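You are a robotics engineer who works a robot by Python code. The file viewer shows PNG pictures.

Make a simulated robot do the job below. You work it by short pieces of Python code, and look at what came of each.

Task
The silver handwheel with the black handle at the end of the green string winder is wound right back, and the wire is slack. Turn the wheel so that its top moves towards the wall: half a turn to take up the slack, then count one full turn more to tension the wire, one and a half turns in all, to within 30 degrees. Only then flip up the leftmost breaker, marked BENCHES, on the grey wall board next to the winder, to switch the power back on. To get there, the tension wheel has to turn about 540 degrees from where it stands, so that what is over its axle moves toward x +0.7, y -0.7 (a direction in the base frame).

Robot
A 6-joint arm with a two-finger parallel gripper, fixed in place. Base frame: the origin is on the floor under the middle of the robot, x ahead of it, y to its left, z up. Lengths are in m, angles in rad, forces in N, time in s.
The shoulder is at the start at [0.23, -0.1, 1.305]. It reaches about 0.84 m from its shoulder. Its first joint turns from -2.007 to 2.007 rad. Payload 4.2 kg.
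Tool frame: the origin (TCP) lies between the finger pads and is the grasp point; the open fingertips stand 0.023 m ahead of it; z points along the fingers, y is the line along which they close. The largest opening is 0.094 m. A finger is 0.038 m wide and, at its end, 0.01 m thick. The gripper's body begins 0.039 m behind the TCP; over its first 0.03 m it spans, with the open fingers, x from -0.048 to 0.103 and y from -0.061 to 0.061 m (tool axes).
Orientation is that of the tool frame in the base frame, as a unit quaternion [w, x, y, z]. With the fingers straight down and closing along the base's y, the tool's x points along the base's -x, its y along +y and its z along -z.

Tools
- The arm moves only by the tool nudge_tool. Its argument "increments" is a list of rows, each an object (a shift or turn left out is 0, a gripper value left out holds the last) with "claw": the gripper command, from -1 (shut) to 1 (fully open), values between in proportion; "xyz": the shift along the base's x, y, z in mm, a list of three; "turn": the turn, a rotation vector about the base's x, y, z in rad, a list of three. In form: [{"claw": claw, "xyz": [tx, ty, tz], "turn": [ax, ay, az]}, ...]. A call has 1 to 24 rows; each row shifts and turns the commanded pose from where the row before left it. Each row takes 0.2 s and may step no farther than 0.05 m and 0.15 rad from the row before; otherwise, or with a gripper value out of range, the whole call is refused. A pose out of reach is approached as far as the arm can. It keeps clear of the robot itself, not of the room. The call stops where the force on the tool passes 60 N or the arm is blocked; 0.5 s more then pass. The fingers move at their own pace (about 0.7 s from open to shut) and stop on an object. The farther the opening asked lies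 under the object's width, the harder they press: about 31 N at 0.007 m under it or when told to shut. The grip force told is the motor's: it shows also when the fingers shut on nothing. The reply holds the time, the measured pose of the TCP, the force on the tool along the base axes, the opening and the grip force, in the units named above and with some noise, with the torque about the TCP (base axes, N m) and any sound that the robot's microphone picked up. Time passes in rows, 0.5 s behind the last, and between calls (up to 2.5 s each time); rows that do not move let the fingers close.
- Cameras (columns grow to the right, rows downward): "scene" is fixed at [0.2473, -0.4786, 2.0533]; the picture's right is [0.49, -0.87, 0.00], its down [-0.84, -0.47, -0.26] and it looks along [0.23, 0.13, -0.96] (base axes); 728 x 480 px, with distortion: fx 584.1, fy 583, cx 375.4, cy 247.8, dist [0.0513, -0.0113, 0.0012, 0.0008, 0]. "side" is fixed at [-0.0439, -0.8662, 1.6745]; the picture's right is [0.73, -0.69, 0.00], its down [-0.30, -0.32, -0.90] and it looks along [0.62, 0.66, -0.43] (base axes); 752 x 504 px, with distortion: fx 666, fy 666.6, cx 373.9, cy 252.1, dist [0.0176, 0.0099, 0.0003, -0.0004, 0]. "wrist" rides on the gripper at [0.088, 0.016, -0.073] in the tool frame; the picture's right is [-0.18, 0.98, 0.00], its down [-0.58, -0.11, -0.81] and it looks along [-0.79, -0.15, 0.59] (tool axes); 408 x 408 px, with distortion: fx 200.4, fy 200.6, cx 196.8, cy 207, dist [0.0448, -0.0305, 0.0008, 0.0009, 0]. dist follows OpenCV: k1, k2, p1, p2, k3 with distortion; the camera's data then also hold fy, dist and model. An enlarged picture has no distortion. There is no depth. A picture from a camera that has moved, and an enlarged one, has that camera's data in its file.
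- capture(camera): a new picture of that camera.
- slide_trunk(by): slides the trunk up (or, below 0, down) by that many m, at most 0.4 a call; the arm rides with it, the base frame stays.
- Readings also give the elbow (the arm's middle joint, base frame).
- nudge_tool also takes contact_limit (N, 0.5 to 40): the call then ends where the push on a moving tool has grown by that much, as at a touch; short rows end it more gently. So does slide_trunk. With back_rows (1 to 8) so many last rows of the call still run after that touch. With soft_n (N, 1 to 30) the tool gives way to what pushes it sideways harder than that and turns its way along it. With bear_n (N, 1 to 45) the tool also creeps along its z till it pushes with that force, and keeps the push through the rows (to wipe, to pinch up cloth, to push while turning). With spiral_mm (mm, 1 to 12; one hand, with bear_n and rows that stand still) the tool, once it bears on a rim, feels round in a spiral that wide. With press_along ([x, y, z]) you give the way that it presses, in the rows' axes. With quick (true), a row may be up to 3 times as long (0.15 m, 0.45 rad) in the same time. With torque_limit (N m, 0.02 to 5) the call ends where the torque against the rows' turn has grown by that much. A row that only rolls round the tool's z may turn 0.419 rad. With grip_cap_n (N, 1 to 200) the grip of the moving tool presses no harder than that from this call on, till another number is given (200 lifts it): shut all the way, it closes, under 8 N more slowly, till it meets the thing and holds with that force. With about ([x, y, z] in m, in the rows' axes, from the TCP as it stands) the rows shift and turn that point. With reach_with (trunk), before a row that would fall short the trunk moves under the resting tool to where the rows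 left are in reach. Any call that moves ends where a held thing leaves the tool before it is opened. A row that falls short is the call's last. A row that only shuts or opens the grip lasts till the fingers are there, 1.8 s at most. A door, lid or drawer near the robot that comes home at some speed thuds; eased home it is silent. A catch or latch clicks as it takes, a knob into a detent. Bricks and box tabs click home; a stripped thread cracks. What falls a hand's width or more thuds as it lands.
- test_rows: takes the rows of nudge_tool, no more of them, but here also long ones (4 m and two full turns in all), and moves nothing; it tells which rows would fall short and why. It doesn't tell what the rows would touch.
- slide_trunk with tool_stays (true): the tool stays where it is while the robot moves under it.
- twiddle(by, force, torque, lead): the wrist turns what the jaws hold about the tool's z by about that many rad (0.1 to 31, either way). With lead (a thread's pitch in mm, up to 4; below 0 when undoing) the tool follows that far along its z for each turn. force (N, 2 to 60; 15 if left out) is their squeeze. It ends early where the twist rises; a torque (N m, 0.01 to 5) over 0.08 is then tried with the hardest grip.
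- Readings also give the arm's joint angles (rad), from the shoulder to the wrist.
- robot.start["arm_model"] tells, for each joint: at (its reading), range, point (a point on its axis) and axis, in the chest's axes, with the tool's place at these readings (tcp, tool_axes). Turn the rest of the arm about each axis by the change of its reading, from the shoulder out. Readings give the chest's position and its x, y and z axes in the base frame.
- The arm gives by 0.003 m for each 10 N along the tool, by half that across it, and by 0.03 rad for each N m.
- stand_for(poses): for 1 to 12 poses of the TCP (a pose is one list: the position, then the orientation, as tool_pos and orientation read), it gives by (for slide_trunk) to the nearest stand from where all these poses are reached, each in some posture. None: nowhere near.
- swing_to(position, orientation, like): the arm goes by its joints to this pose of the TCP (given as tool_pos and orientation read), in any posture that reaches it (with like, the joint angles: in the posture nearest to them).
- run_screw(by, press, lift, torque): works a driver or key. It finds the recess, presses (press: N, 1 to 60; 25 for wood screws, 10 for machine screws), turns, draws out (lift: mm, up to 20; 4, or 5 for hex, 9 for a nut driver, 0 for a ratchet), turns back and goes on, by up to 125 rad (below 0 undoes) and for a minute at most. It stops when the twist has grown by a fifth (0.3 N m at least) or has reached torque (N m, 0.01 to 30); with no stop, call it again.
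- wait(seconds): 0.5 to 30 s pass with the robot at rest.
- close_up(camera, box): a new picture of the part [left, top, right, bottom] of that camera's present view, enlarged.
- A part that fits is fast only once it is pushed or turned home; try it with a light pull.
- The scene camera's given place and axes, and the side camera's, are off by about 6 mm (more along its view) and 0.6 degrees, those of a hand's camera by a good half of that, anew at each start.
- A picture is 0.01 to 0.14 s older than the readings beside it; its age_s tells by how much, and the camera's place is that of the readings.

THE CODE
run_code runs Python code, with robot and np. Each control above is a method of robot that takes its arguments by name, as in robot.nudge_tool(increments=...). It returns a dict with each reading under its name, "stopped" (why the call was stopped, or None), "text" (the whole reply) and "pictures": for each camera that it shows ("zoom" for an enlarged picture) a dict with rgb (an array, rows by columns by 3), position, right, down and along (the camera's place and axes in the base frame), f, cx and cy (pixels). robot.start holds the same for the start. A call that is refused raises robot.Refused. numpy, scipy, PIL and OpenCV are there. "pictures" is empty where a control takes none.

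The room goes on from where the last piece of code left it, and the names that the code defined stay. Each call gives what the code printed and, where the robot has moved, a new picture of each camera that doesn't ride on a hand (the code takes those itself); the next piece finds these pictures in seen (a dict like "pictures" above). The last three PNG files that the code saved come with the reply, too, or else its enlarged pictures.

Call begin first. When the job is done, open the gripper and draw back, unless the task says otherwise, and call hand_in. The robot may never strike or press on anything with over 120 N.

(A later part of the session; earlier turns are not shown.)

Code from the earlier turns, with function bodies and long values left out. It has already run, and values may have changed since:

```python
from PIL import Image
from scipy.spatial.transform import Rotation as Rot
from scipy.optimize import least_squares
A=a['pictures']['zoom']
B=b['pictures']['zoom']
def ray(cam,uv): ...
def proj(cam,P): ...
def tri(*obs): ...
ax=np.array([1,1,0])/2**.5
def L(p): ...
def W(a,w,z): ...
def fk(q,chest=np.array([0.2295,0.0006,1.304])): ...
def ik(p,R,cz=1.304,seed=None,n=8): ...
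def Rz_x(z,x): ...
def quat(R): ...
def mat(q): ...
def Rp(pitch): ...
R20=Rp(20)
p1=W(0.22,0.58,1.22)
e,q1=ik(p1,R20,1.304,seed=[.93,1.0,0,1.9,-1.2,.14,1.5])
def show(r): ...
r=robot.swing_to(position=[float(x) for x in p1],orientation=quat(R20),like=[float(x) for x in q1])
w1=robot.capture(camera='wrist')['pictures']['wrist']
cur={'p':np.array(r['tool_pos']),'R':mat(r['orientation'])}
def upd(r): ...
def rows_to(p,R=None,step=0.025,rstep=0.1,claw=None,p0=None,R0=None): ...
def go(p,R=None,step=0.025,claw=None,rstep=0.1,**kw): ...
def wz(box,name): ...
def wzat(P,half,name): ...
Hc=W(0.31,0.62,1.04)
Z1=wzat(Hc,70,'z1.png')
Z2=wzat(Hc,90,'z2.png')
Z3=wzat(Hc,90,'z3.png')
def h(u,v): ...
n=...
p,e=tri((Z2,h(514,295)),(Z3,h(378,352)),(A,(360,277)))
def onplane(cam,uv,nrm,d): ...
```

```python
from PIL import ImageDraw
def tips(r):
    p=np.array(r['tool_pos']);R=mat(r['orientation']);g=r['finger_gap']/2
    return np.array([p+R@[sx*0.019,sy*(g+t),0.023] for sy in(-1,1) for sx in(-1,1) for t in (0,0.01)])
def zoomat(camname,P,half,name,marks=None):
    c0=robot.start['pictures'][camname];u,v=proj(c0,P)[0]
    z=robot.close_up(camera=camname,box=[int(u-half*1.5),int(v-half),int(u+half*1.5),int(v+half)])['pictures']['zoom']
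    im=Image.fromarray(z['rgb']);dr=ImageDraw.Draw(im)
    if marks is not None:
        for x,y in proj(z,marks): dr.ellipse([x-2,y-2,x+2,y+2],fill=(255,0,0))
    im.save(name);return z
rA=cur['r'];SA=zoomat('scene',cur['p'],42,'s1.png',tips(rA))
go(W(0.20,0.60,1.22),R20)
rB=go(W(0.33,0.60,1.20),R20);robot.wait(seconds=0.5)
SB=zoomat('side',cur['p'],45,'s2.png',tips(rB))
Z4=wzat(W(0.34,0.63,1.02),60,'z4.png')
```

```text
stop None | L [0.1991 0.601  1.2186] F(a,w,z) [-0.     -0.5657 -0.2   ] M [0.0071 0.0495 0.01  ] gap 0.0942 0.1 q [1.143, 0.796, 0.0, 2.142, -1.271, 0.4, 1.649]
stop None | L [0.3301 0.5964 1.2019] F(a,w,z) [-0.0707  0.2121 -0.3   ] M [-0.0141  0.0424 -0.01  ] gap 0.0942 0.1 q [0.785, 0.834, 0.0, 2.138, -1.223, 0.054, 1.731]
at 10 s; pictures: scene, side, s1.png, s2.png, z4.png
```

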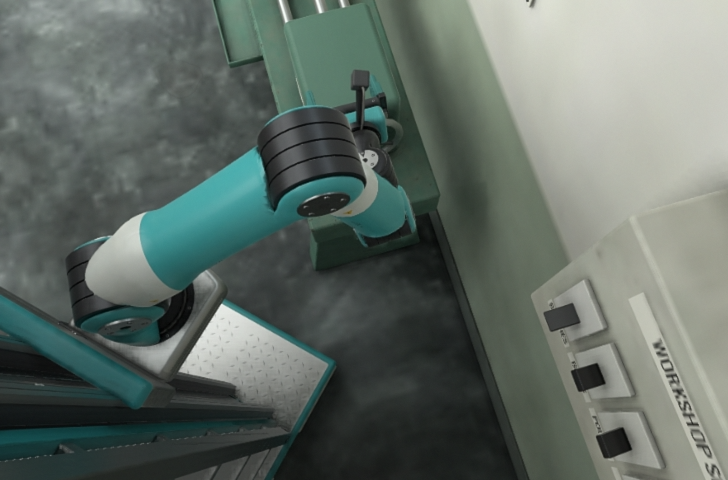

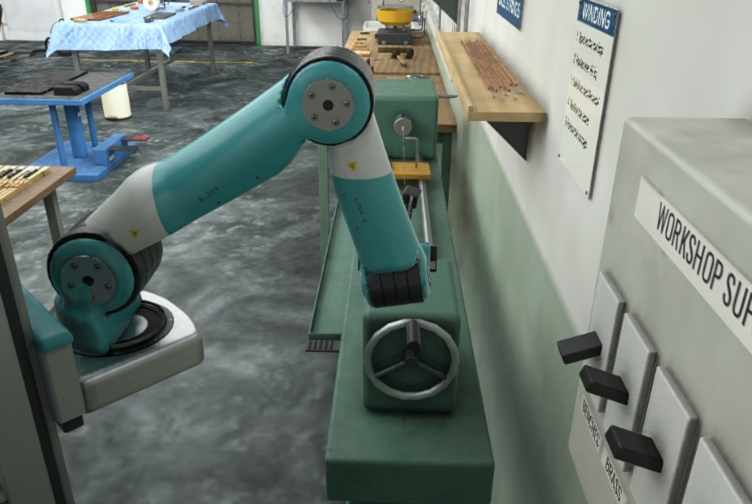

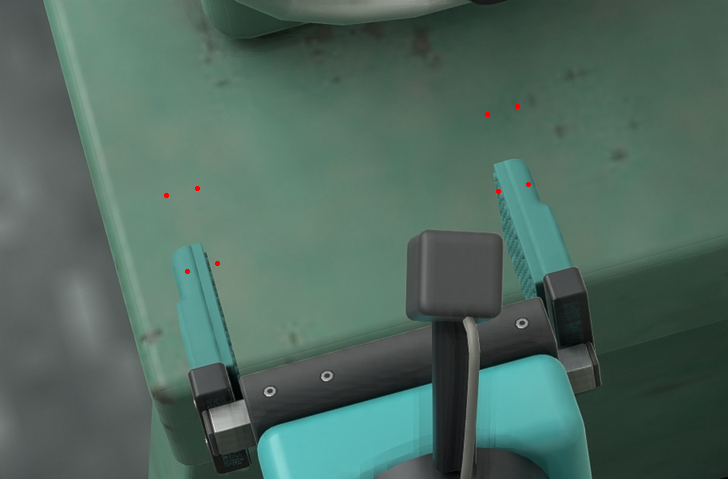

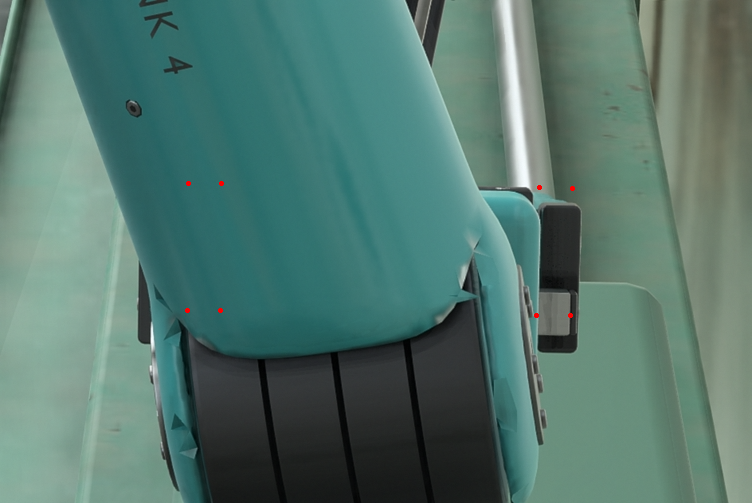

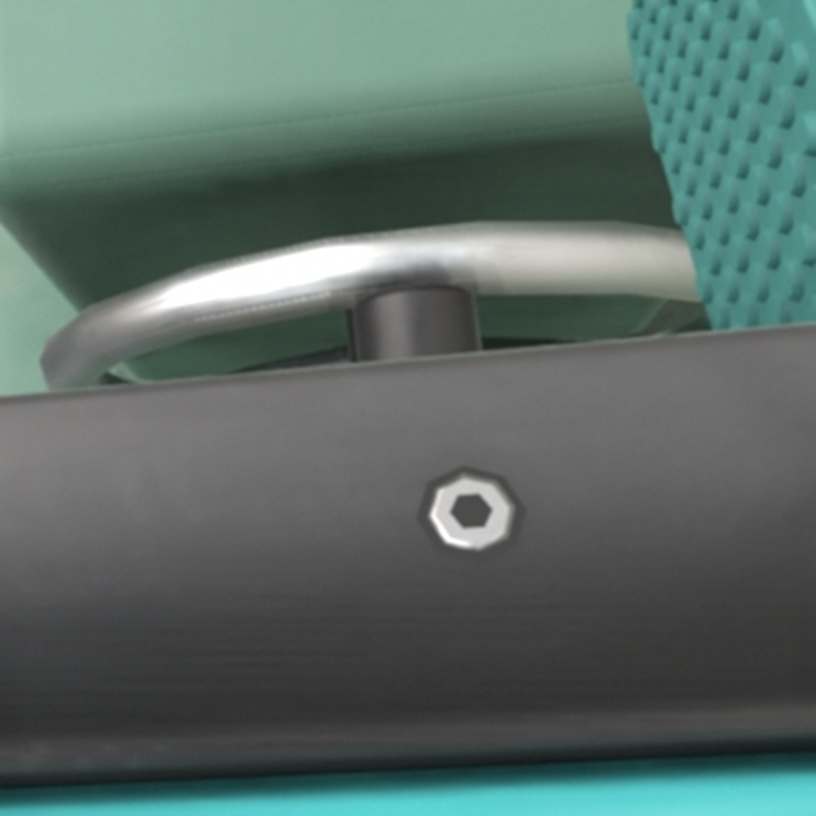

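```python
def adj(cam,dx):
    Rc=np.stack([cam['right'],cam['down'],cam['along']],1)
    R2=Rc@Rot.from_rotvec(dx[3:]).as_matrix()
    c=dict(cam);c['position']=np.array(cam['position'])+Rc@dx[:3];c['right'],c['down'],c['along']=R2.T
    return c
OBS=dict(hend=[('w',Z1,h(464,463)),('w',Z2,h(468,130)),('w',Z3,h(517,238)),('d',A,(371,217)),('s',B,(396,329))],
  hub=[('w',Z2,h(514,295)),('w',Z3,h(378,352)),('d',A,(360,278))],
  hbase=[('w',Z1,h(437,77)),('w',Z4,h(418,287)),('d',A,(368,114)),('s',B,(346,163))],
  spL=[('w',Z1,h(254,478)),('w',Z2,h(314,447)),('w',Z3,h(152,484)),('d',A,(224,334)),('s',B,(207,328))],
  spR=[('w',Z1,h(724,412)),('w',Z2,h(772,359)),('w',Z3,h(596,405)),('d',A,(494,339)),('s',B,(498,253))],
  rust=[('w',Z1,h(472,585)),('w',Z2,h(534,612)),('w',Z3,h(305,632)),('s',B,(332,376)),('s',SA,(421,42))],
  spot=[('w',Z1,h(668,746)),('w',Z2,h(716,748)),('s',B,(497,471)),('s',SA,(618,155))])
# points fixed to the tool: screws on the rail, fingertips
rw=dict(tool_pos=[0.5661,-0.2555,1.2204],orientation=[-0.219,0.758,0.314,0.528])
TOBS=dict(sc1=[('w',w1,h(148,513),rw),('s',SA,(269,392),rA)],sc2=[('w',w1,h(241,505),rw),('s',SA,(327,376),rA)],
  sc4=[('w',w1,h(618,479),rw),('s',SA,(521,323),rA)],
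  tl=[('w',w1,h(213,302),rw),('s',SA,(190,245),rA)],tr=[('w',w1,h(578,244),rw),('s',SA,(509,160),rA)])
names=list(OBS);tn=list(TOBS)
T0=dict(sc1=[.02,-.045,-.03],sc2=[.02,-.028,-.03],sc4=[.02,.045,-.03],tl=[.017,-.052,.023],tr=[.017,.052,.023])
def unpack(x): return {'w':x[:6],'s':x[6:12],'d':x[12:18]},x[18:18+3*len(names)].reshape(-1,3),x[18+3*len(names):].reshape(-1,3)
def resid(x):
    dx,P,T=unpack(x);out=[]
    out+=list(dx['w']/np.r_[[.002]*3,[.004]*3]);out+=list(dx['s']/np.r_[.005,.005,.008,[.009]*3]);out+=list(dx['d']/np.r_[.005,.005,.008,[.009]*3])
    for n,p in zip(names,P):
        for k,cam,uv in OBS[n]: out+=list((proj(adj(cam,dx[k]),p)[0]-uv)/(2.0 if k=='w' else 2.5))
    for n,t in zip(tn,T):
        for k,cam,uv,rr in TOBS[n]:
            p=np.array(rr['tool_pos'])+mat(rr['orientation'])@t
            out+=list((proj(adj(cam,dx[k]),p)[0]-uv)/(1.5 if k=='w' else 3))
    out+=[(T[3][1]+T[4][1])/.0005,(T[3][2]-.023)/.001,(T[4][2]-.023)/.001,(T[3][0]-T[4][0])/.0005,(T[0][1]+T[2][1])/.0005,(T[0][0]-T[2][0])/.0005,(T[0][2]-T[2][2])/.0005]
    return np.array(out)
x0=np.r_[np.zeros(18),np.concatenate([tri(*[(c_,uv) for _,c_,uv in OBS[n]])[0] for n in names]),np.concatenate([T0[n] for n in tn])]
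s=least_squares(resid,x0,x_scale=0.01);DX,P,T=unpack(s.x);print(s.cost,len(s.fun),DX)
cov=np.linalg.inv(s.jac.T@s.jac);sd=np.sqrt(np.diag(cov))[18:].reshape(-1,3)
for n,p,e in zip(names,P,sd):print(n,L(p),e)
print(T);print(np.abs(s.fun).max())
```

```text
23.593609057605367 107 {'w': array([-0.0018,  0.002 , -0.001 , -0.0008,  0.0026, -0.0057]), 's': array([-0.0005, -0.0008,  0.0024,  0.016 , -0.0023,  0.0091]), 'd': array([ 0.0009,  0.    ,  0.0014,  0.0025,  0.0074, -0.0046])}
hend [0.2825 0.6284 1.0627] [0.0012 0.0012 0.002 ]
hub [0.3603 0.6292 0.977 ] [0.0036 0.0032 0.0042]
hbase [0.3523 0.6292 1.0699] [0.0013 0.0013 0.0022]
spL [0.3592 0.5654 0.9449] [0.0016 0.0019 0.0029]
spR [0.3568 0.693  0.9476] [0.002  0.0016 0.0029]
rust [0.3672 0.6186 0.8429] [0.0027 0.0024 0.0058]
spot [0.2956 0.678  0.8539] [0.0042 0.0025 0.0106]
[[ 0.0272 -0.0393 -0.0465]
 [ 0.0274 -0.0217 -0.0465]
 [ 0.0272  0.0391 -0.0465]
 [ 0.0206 -0.0517  0.0233]
 [ 0.0207  0.0519  0.0233]]
2.139958712079121
at 10 s; pictures: none, as the robot has not moved
```

```python
def overlay(cam,k,pts,name,scale=1):
    im=Image.fromarray(cam['rgb']);im=im.resize((im.width*scale,im.height*scale),Image.BICUBIC);dr=ImageDraw.Draw(im)
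    for x,y in (proj(adj(cam,DX[k]),pts)+0.5)*scale-0.5: dr.ellipse([x-1.5,y-1.5,x+1.5,y+1.5],fill=(255,0,0))
    im.save(name)
def circ(a_,w_,z_,r_,n=60): return np.array([W(a_,w_+r_*np.sin(t),z_+r_*np.cos(t)) for t in np.linspace(0,2*np.pi,n,endpoint=False)])
pts=np.r_[circ(.361,.629,.982,.08),circ(.354,.629,.982,.012,16),circ(.2825,.6284,1.062,.011,16)]
overlay(A,'d',pts,'o1.png');overlay(B,'s',pts,'o2.png');overlay(Z3,'w',pts,'o3.png',2)
```

```text
at 10 s; pictures: o1.png, o2.png, o3.png
```

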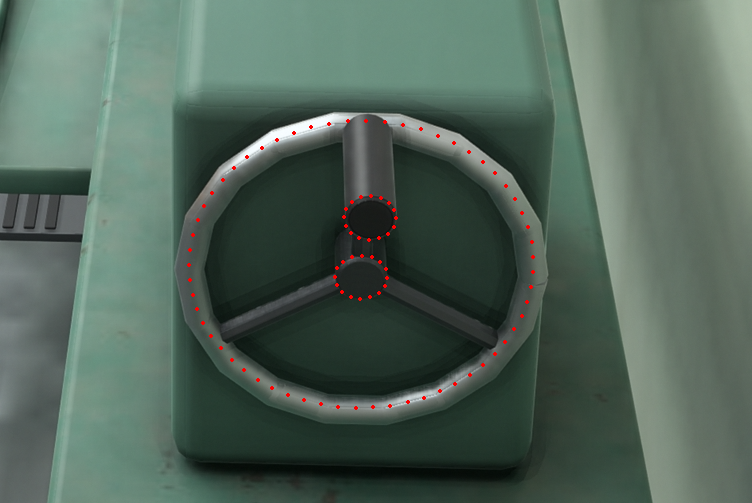

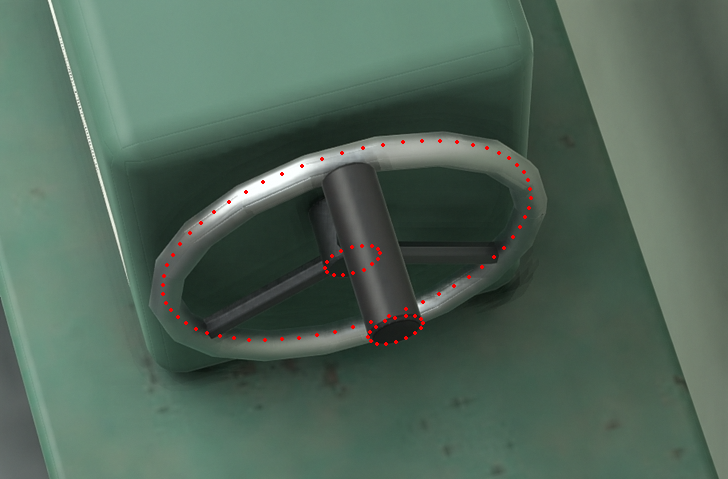

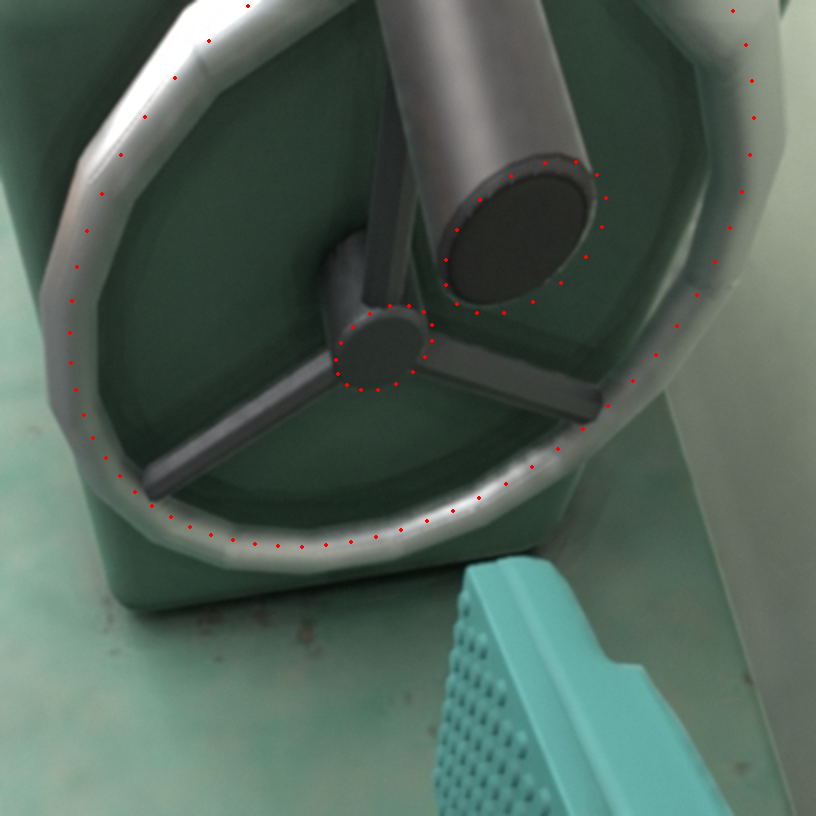

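```python
R25=Rp(25)
CW,CZ,RAD=0.629,0.982,0.080
go(W(0.22,0.62,1.18),R25)
go(W(0.235,0.6285,1.075),R25,claw=0.2)
robot.wait(seconds=0.5)
def cpos(deg,a_=0.308): t=np.radians(deg);return W(a_,CW+RAD*np.sin(t),CZ+RAD*np.cos(t))
rows=rows_to(cpos(0),R25,step=0.05)
for d_ in range(0,360,18): rows.append({'xyz':[float(x) for x in (cpos(d_+18)-cpos(d_))*1000]})
print(robot.test_rows(increments=rows)['text'])
for d_ in range(0,360,45):
    e,q=ik(cpos(d_),R25,1.304,seed=cur['r']['joint angles']);print(d_,round(e,4),q,L(fk(q)[2][4]))
w=robot.capture(camera='wrist')['pictures']['wrist'];Image.fromarray(w['rgb']).resize((816,816),Image.LANCZOS).save('w.png')
```

```text
stop None | L [0.2221 0.6218 1.1797] F(a,w,z) [-0.8485  0.2828  0.    ] M [-0.0141  0.0283 -0.01  ] gap 0.0942 0.1 q [1.047, 0.871, 0.0, 2.056, -1.187, 0.325, 1.665]
stop None | L [0.233  0.6271 1.0766] F(a,w,z) [ 0.6364  0.495  -0.7   ] M [-0.0354 -0.0212 -0.01  ] gap 0.0561 0.0 q [1.011, 1.15, 0.0, 1.927, -1.14, 0.234, 1.539]
every row is in reach
0 0.0 [ 0.8192  1.192   0.      1.8764 -1.1373  0.0616  1.6231] [0.0787 0.6243 1.1687]
45 0.0 [ 0.8161  1.3077  0.      1.572  -1.1541  0.1369  1.7971] [0.0784 0.6754 1.1431]
90 0.0 [ 0.8153  1.4973  0.      1.302  -1.1653  0.1683  1.8719] [0.0781 0.6968 1.0851]
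135 0.0 [ 0.8161  1.6311  0.      1.2473 -1.1543  0.1373  1.7982] [0.0784 0.6754 1.0299]
180 0.0 [ 0.819   1.6468  0.      1.4501 -1.1359  0.0495  1.5972] [0.0787 0.6252 1.0088]
225 0.0 [ 0.8246  1.5675  0.      1.7566 -1.1347 -0.0417  1.3889] [0.0785 0.5755 1.0318]
270 0.0 [ 0.828   1.4139  0.      2.0037 -1.1391 -0.078   1.3026] [0.0782 0.5547 1.0874]
315 0.0 [ 0.8245  1.2429  0.      2.0551 -1.1339 -0.0307  1.4127] [0.0786 0.5747 1.1452]
at 14 s; pictures: scene, side, w.png
```

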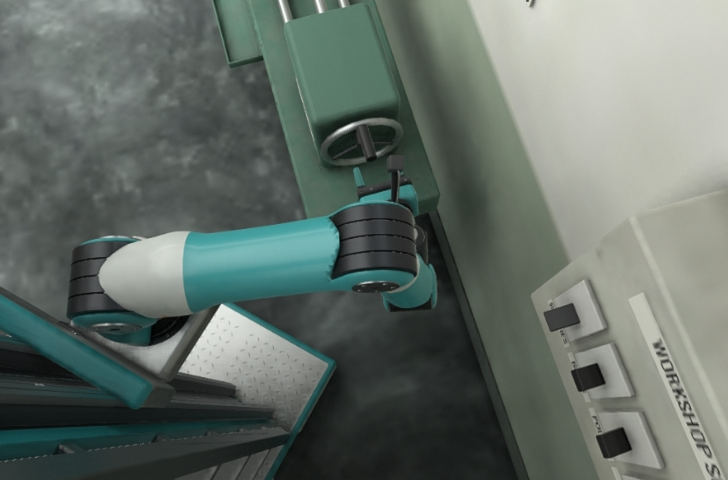

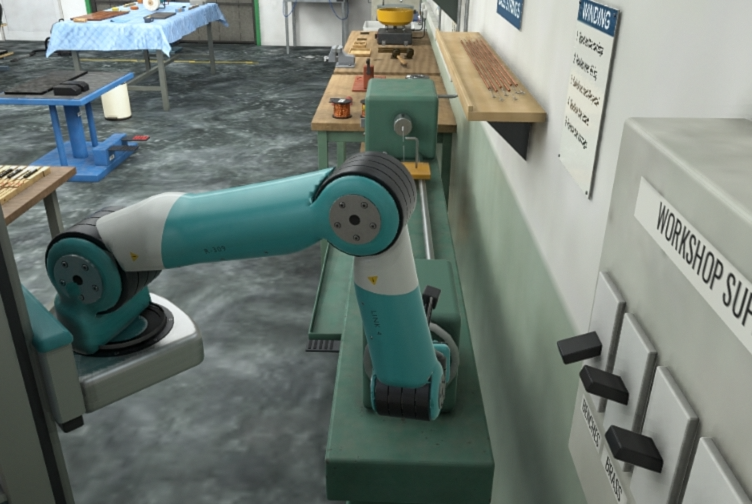

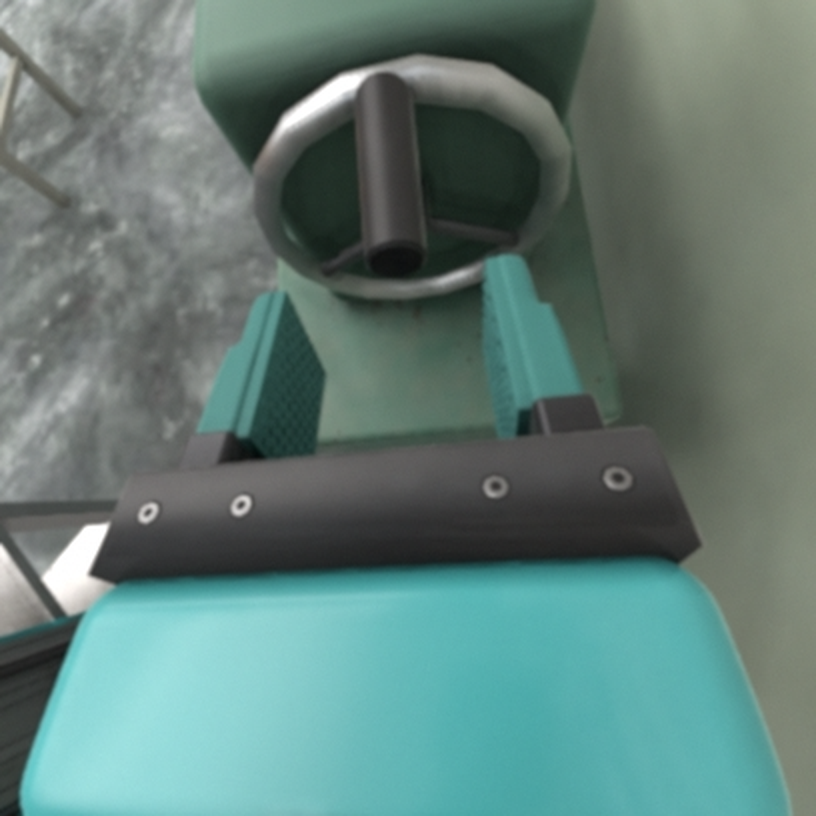

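```python
def wshot(name='w.png'):
    w=robot.capture(camera='wrist')['pictures']['wrist'];Image.fromarray(w['rgb']).resize((816,816),Image.LANCZOS).save(name);return w
upd(robot.wait(seconds=0.5));show(cur['r'])
go(cpos(0),R25,step=0.01,contact_limit=6)
upd(robot.wait(seconds=0.5));show(cur['r'])
print(Rot.from_matrix(cur['R']@R25.T).as_rotvec())
w5=wshot()
```

```text
stop None | L [0.233  0.6273 1.0767] F(a,w,z) [ 0.2121 -0.2121 -0.9   ] M [-0.0141  0.      0.    ] gap 0.0561 0.1 q [1.011, 1.148, 0.0, 1.927, -1.138, 0.234, 1.539]
stop None | L [0.3111 0.629  1.0605] F(a,w,z) [ 0.9192 -0.2121 -0.5   ] M [-0.0212  0.0354  0.04  ] gap 0.0561 0.0 q [0.813, 1.196, 0.0, 1.876, -1.134, 0.054, 1.62]
stop None | L [0.3108 0.6293 1.0601] F(a,w,z) [-0.7071 -0.4243  0.1   ] M [-0.0424 -0.0141 -0.01  ] gap 0.0561 0.0 q [0.813, 1.196, 0.0, 1.874, -1.134, 0.056, 1.621]
[-0.0043 -0.0001 -0.    ]
at 18 s; pictures: scene, side, w.png
```

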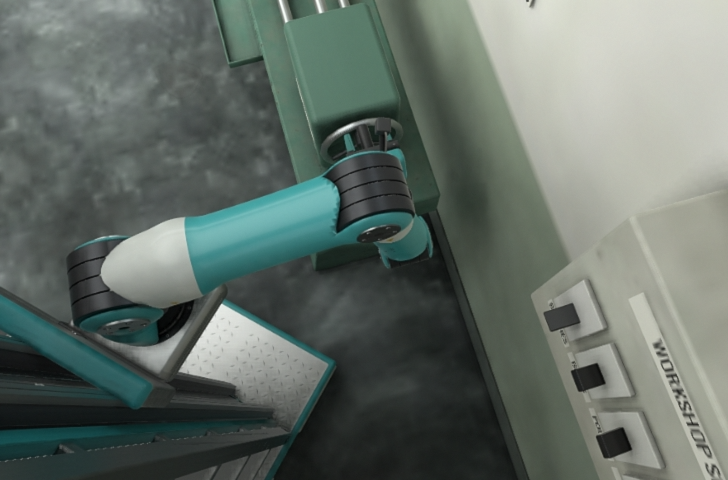

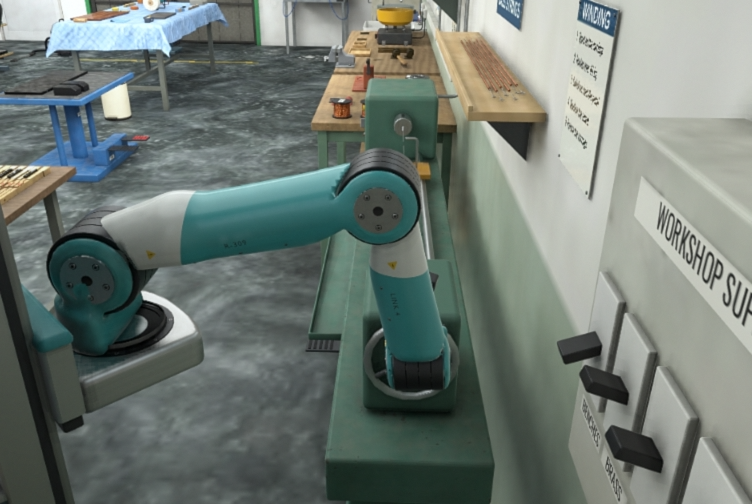

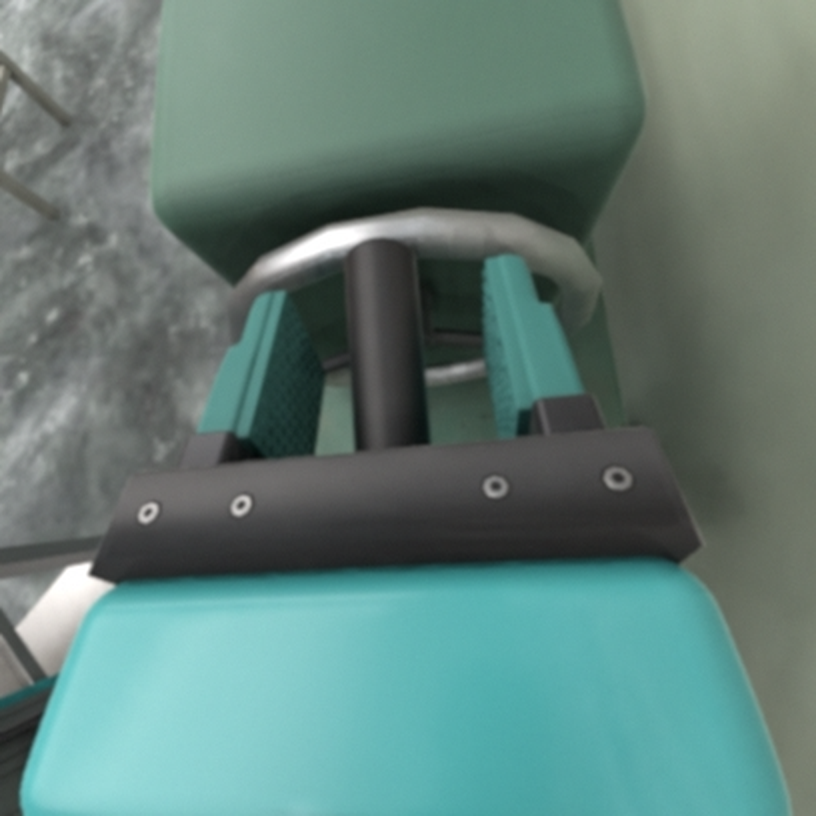

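```python
r=upd(robot.nudge_tool(increments=[{'xyz':[float(x) for x in W(-0.0015,0,0.0015)*1000]},{'claw':-1},{},{},{}],grip_cap_n=15));show(r)
ang=0;log=[]
def crank(to,step=6,**kw):
    global ang
    n=int(round(abs(to-ang)/step));ds=np.linspace(ang,to,n+1)
    rows=[{'xyz':[float(x) for x in (cpos(ds[i+1])-cpos(ds[i]))*1000]} for i in range(n)]+[{},{}]
    r=upd(robot.nudge_tool(increments=rows,**kw))
    l=L(cur['p']);F=L(np.array(r['force']));t=np.radians(to)
    th=np.degrees(np.arctan2(l[1]-CW,l[2]-CZ));th+=360*round((to-th)/360)
    print('to',to,'stop',r['stopped'],'th %.1f rad %.4f a %.4f'%(th,np.hypot(l[1]-CW,l[2]-CZ),l[0]),'Ft %.1f Fr %.1f Fa %.1f'%(F[1]*np.cos(t)-F[2]*np.sin(t),F[1]*np.sin(t)+F[2]*np.cos(t),F[0]),'M',L(np.array(r['moment'])).round(2),'gap',r['finger_gap'],r['finger_force'],[x for x in r['text'].split('\n') if 'sound' in x or 'heard' in x])
    log.append((to,l,F));ang=to
    return r
r=crank(12,step=4)
if r['stopped'] is None and np.linalg.norm(r['force'])<25: r=crank(30)
print(r['text'])
w6=wshot()
```

```text
stop None | L [0.3092 0.6294 1.0609] F(a,w,z) [ 1.2728 -1.5556 -0.1   ] M [-0.1061  0.0354 -0.27  ] gap 0.022 15.8 q [0.817, 1.194, 0.0, 1.878, -1.136, 0.058, 1.62]
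to 12 stop None th 11.0 rad 0.0799 a 0.3090 Ft -6.2 Fr -0.3 Fa 0.5 M [ 0.04 -0.07 -0.11] gap 0.0212 14.1 []
to 30 stop None th 28.7 rad 0.0796 a 0.3080 Ft -7.6 Fr 0.7 Fa -0.0 M [ 0.08 -0.08 -0.08] gap 0.0219 15.4 []
clock: 23.0
tool_pos: [0.6896, -0.254, 1.0518]
orientation: [-0.206, 0.78, 0.323, 0.494]
force: [-4.4, 4.4, 4.4]
mean force: [-2.57, 4.46, 3.69]
moment: [0.0, 0.12, -0.08]
finger_gap: 0.0219
finger_force: 15.4
joint angles: [0.815, 1.253, 0.0, 1.689, -1.145, 0.112, 1.742]
elbow: [0.4659, -0.3507, 1.3774]
joints allow a turn about the tool's z of: [1.222, -4.712]
trunk travel left (down, up): [-0.9, 0.09]
chest position: [0.2292, 0.0007, 1.3041]
chest axes: [[1.0, -0.0001, 0.0002], [0.0001, 1.0, -0.0001], [-0.0002, 0.0001, 1.0]]
at 23 s; pictures: scene, side, w.png
```

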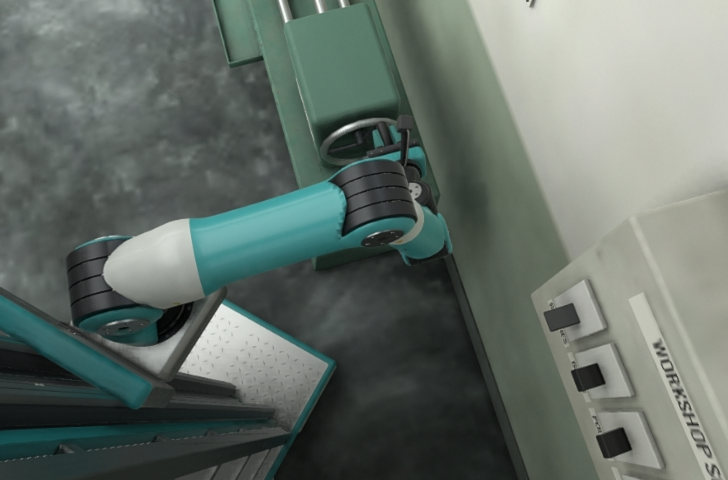

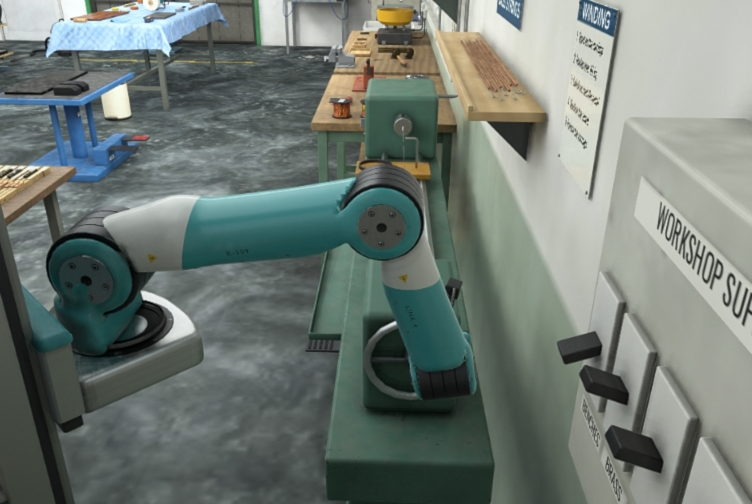

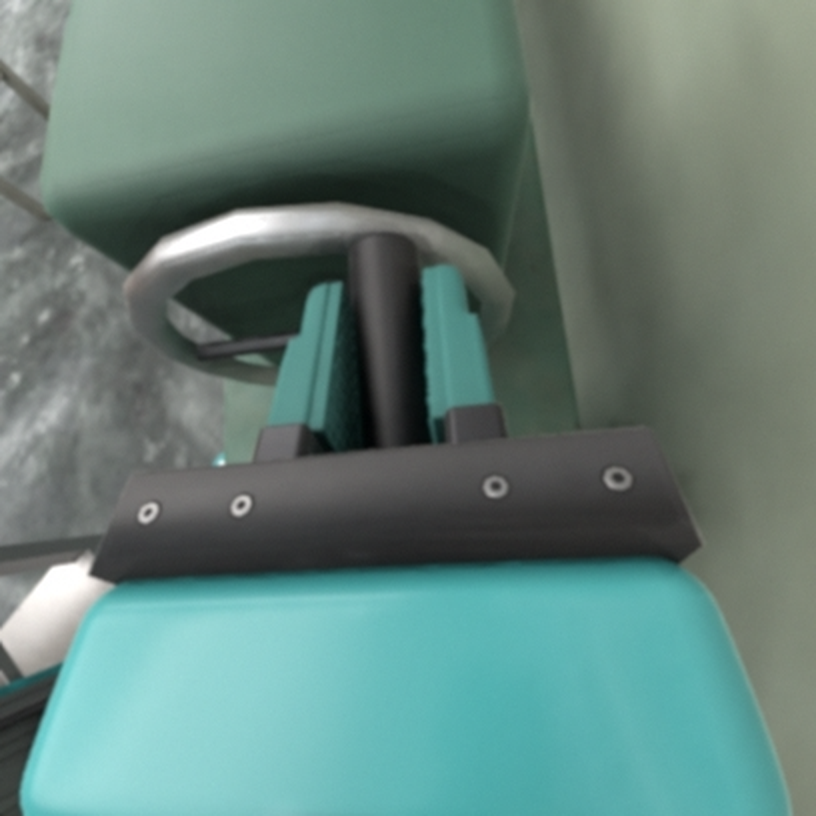

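```python
def ok(r): return r['stopped'] is None and np.linalg.norm(r['force'])<25 and 0.018<r['finger_gap']<0.025
for t_ in (60,90):
    r=crank(t_)
    if not ok(r): break
w7=wshot()
```

```text
to 60 stop None th 59.2 rad 0.0794 a 0.3093 Ft -6.5 Fr -4.3 Fa 0.4 M [ 0.01 -0.06 -0.12] gap 0.0219 15.0 []
to 90 stop None th 88.5 rad 0.0784 a 0.3083 Ft -5.7 Fr -3.1 Fa 3.0 M [-0.06 -0.11 -0.2 ] gap 0.0219 14.6 []
at 26 s; pictures: scene, side, w.png
```

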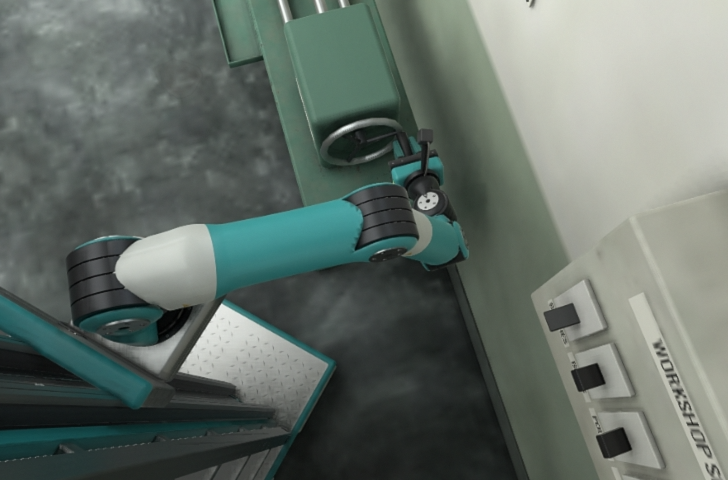

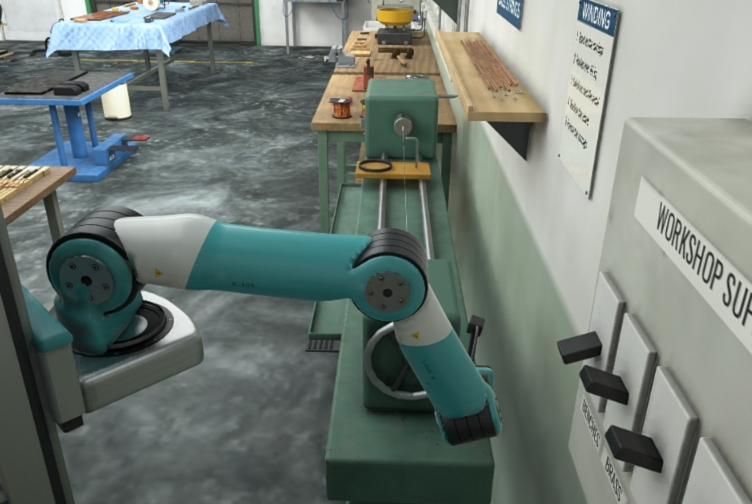

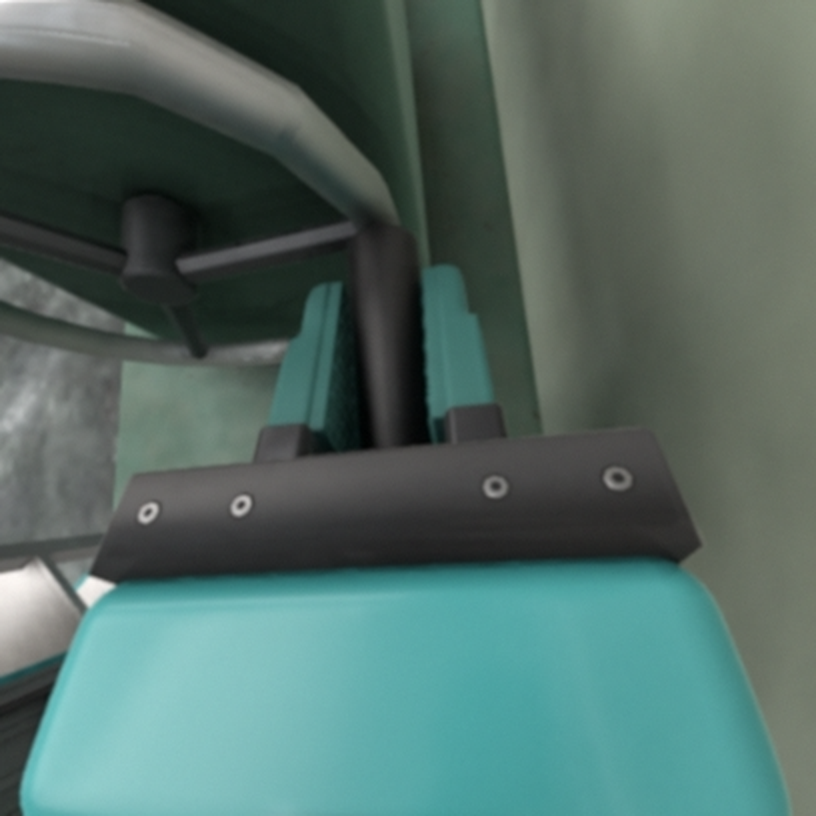

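```python
for t_ in (120,144,162,180):
    r=crank(t_)
    if not ok(r): break
w8=wshot()
```

```text
to 120 stop None th 117.9 rad 0.0821 a 0.3075 Ft -6.7 Fr 5.3 Fa 3.0 M [0.06 0.02 0.06] gap 0.0218 14.6 []
to 144 stop None th 141.1 rad 0.0866 a 0.3069 Ft -13.0 Fr 15.6 Fa 2.3 M [0.19 0.11 0.21] gap 0.022 15.6 []
to 162 stop None th 159.6 rad 0.0839 a 0.3071 Ft -10.3 Fr 7.6 Fa 1.7 M [0.07 0.06 0.21] gap 0.0221 15.3 []
to 180 stop None th 178.4 rad 0.0803 a 0.3062 Ft -7.2 Fr 1.2 Fa 0.7 M [ 0.08  0.   -0.13] gap 0.0221 15.6 []
at 31 s; pictures: scene, side, w.png
```

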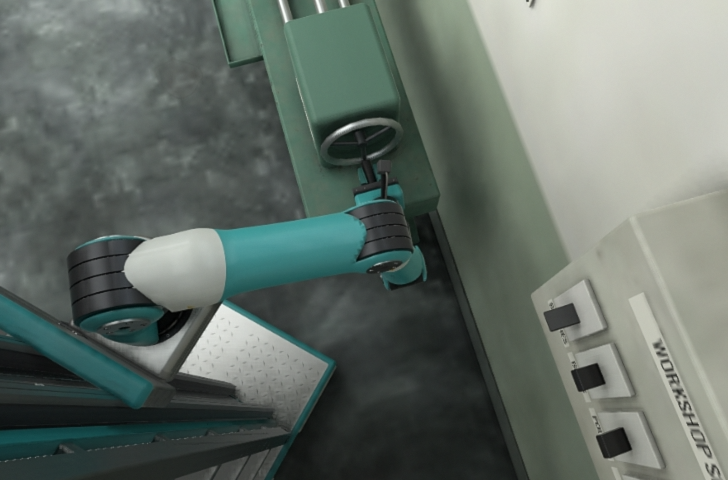

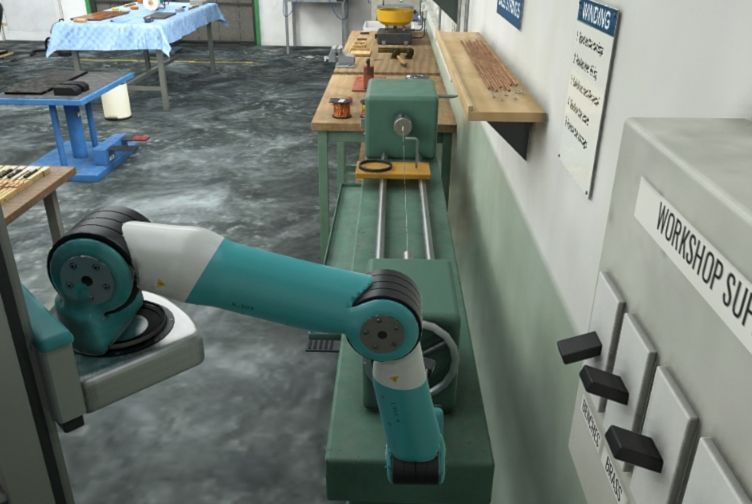

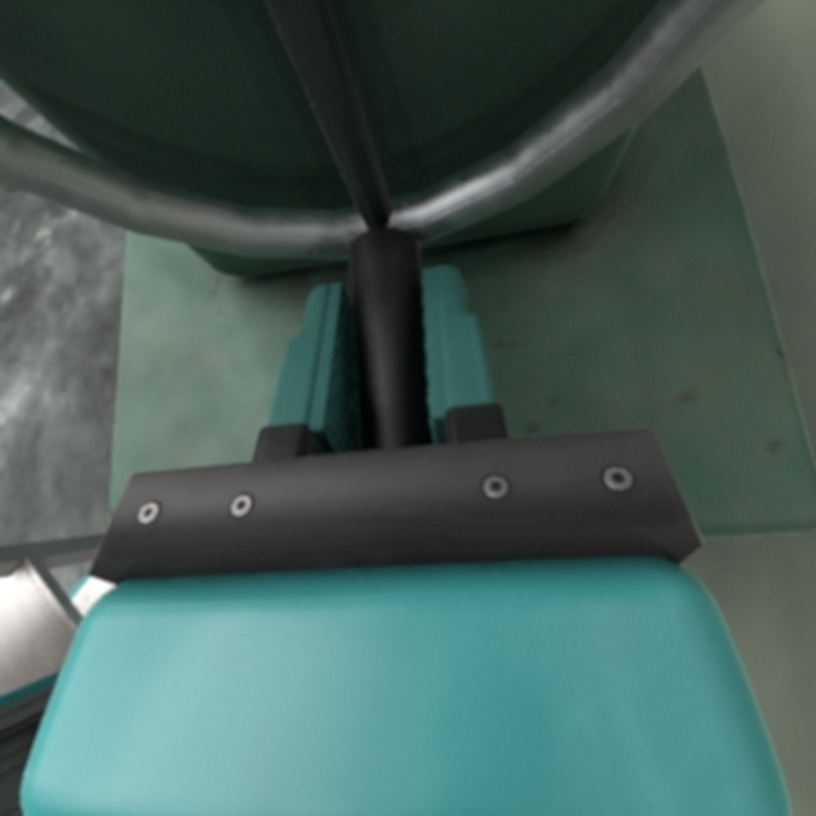

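```python
for t_ in (204,228,252,270,288):
    r=crank(t_)
    if not ok(r): break
w9=wshot()
```

```text
to 204 stop None th 201.9 rad 0.0792 a 0.3059 Ft -5.7 Fr 0.5 Fa -2.2 M [-0.01 -0.04 -0.23] gap 0.022 15.1 []
to 228 stop None th 224.6 rad 0.0782 a 0.3081 Ft -6.8 Fr -2.8 Fa -1.3 M [0.12 0.01 0.08] gap 0.0218 14.8 []
to 252 stop None th 248.8 rad 0.0787 a 0.3089 Ft -6.0 Fr -2.4 Fa -0.6 M [0.09 0.01 0.04] gap 0.0214 14.0 []
to 270 stop None th 268.7 rad 0.0803 a 0.3073 Ft -1.4 Fr 3.5 Fa -0.7 M [ 0.05 -0.04  0.18] gap 0.0219 14.7 []
to 288 stop None th 285.6 rad 0.0832 a 0.3075 Ft -3.2 Fr 10.6 Fa -1.9 M [0.21 0.06 0.18] gap 0.0218 15.8 []
at 37 s; pictures: scene, side, w.png
```

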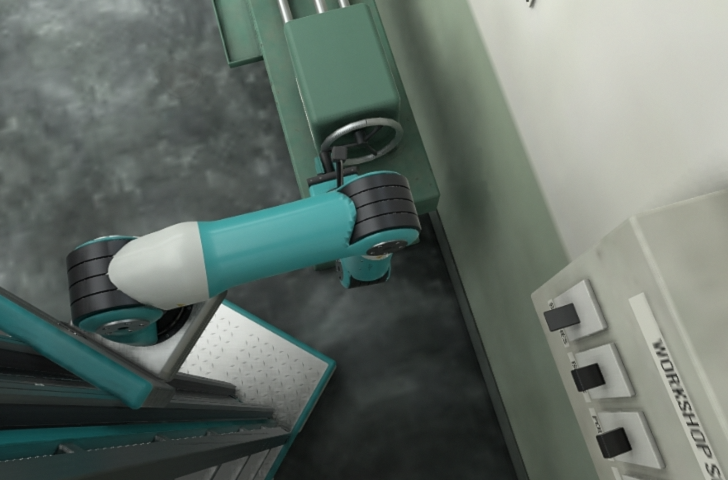

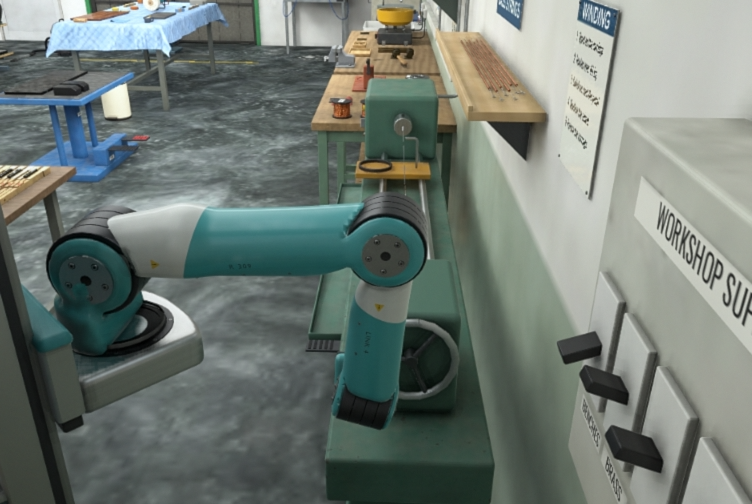

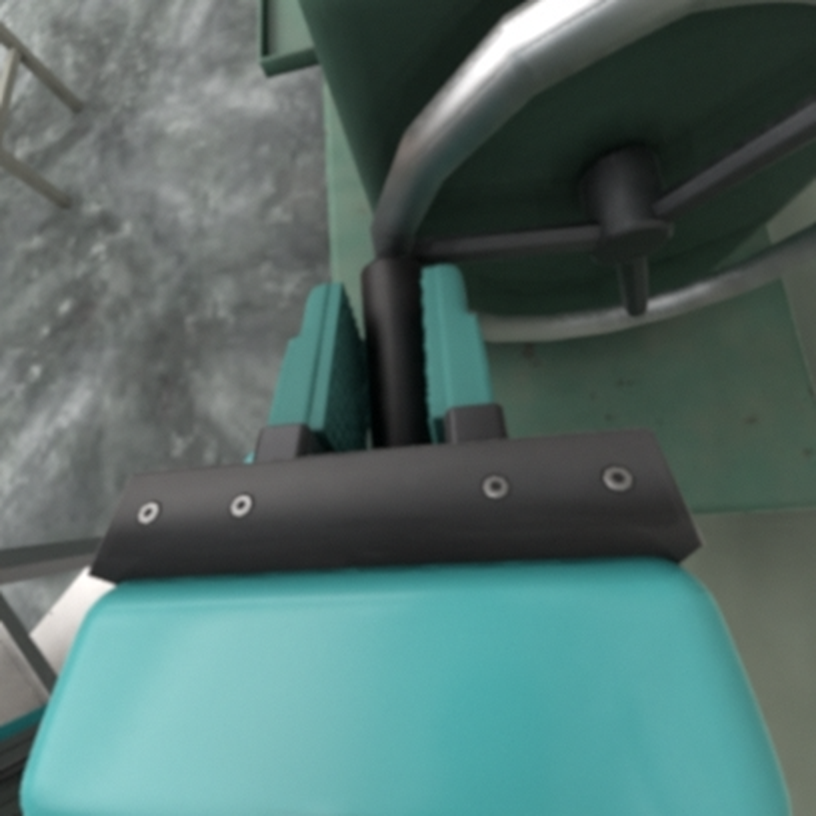

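```python
def wheelpts(deg):
    out=[]
    for k in range(3):
        t=np.radians(deg+120*k)
        out+=[W(.361,CW+s_*np.sin(t),CZ+s_*np.cos(t)) for s_ in np.linspace(.015,.08,8)]
    t=np.radians(deg)
    return np.r_[out,circ(.352,CW+RAD*np.sin(t),CZ+RAD*np.cos(t),.011,14),circ(.2825,CW+RAD*np.sin(t),CZ+RAD*np.cos(t),.011,14)]
def angle_of(cam,k,uv,a_=.361):
    l=L(onplane(adj(cam,DX[k]),uv,ax,a_));return round(float(np.degrees(np.arctan2(l[1]-CW,l[2]-CZ))%360),1),round(float(np.hypot(l[1]-CW,l[2]-CZ)),4)
print(angle_of(w9,'w',h(425,250)),angle_of(w9,'w',h(636,305)),angle_of(w9,'w',h(810,122)),angle_of(w9,'w',h(634,240),.354))
print('side',angle_of(seen['side'],'d',(432,335)),angle_of(seen['side'],'d',(424,389)))
r=upd(robot.nudge_tool(increments=[{'claw':-0.3},{},{},{}]));show(r)
r=upd(robot.wait(seconds=1));show(r)
w10=wshot();overlay(w10,'w',wheelpts(277),'o1.png',2)
Sd=zoomat('side',W(.33,.62,1.0),60,'s2.png');overlay(Sd,'d',wheelpts(277),'s2.png')
```

```text
(273.9, 0.0691) (158.2, 0.079) (44.9, 0.0456) (11.9, 0.0002)
side (34.0, 0.0632) (158.4, 0.0699)
stop None | L [0.3075 0.5488 1.0042] F(a,w,z) [-0.1414 -0.     -0.5   ] M [-0.0071  0.0354  0.03  ] gap 0.0327 0.0 q [0.827, 1.349, 0.0, 2.059, -1.136, -0.07, 1.323]
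stop None | L [0.3076 0.5489 1.0043] F(a,w,z) [ 0.2828 -0.2828  0.    ] M [ 0.0141 -0.0141  0.01  ] gap 0.0327 0.2 q [0.827, 1.349, 0.0, 2.059, -1.136, -0.07, 1.323]
at 40 s; pictures: scene, side, w.png, o1.png, s2.png
```

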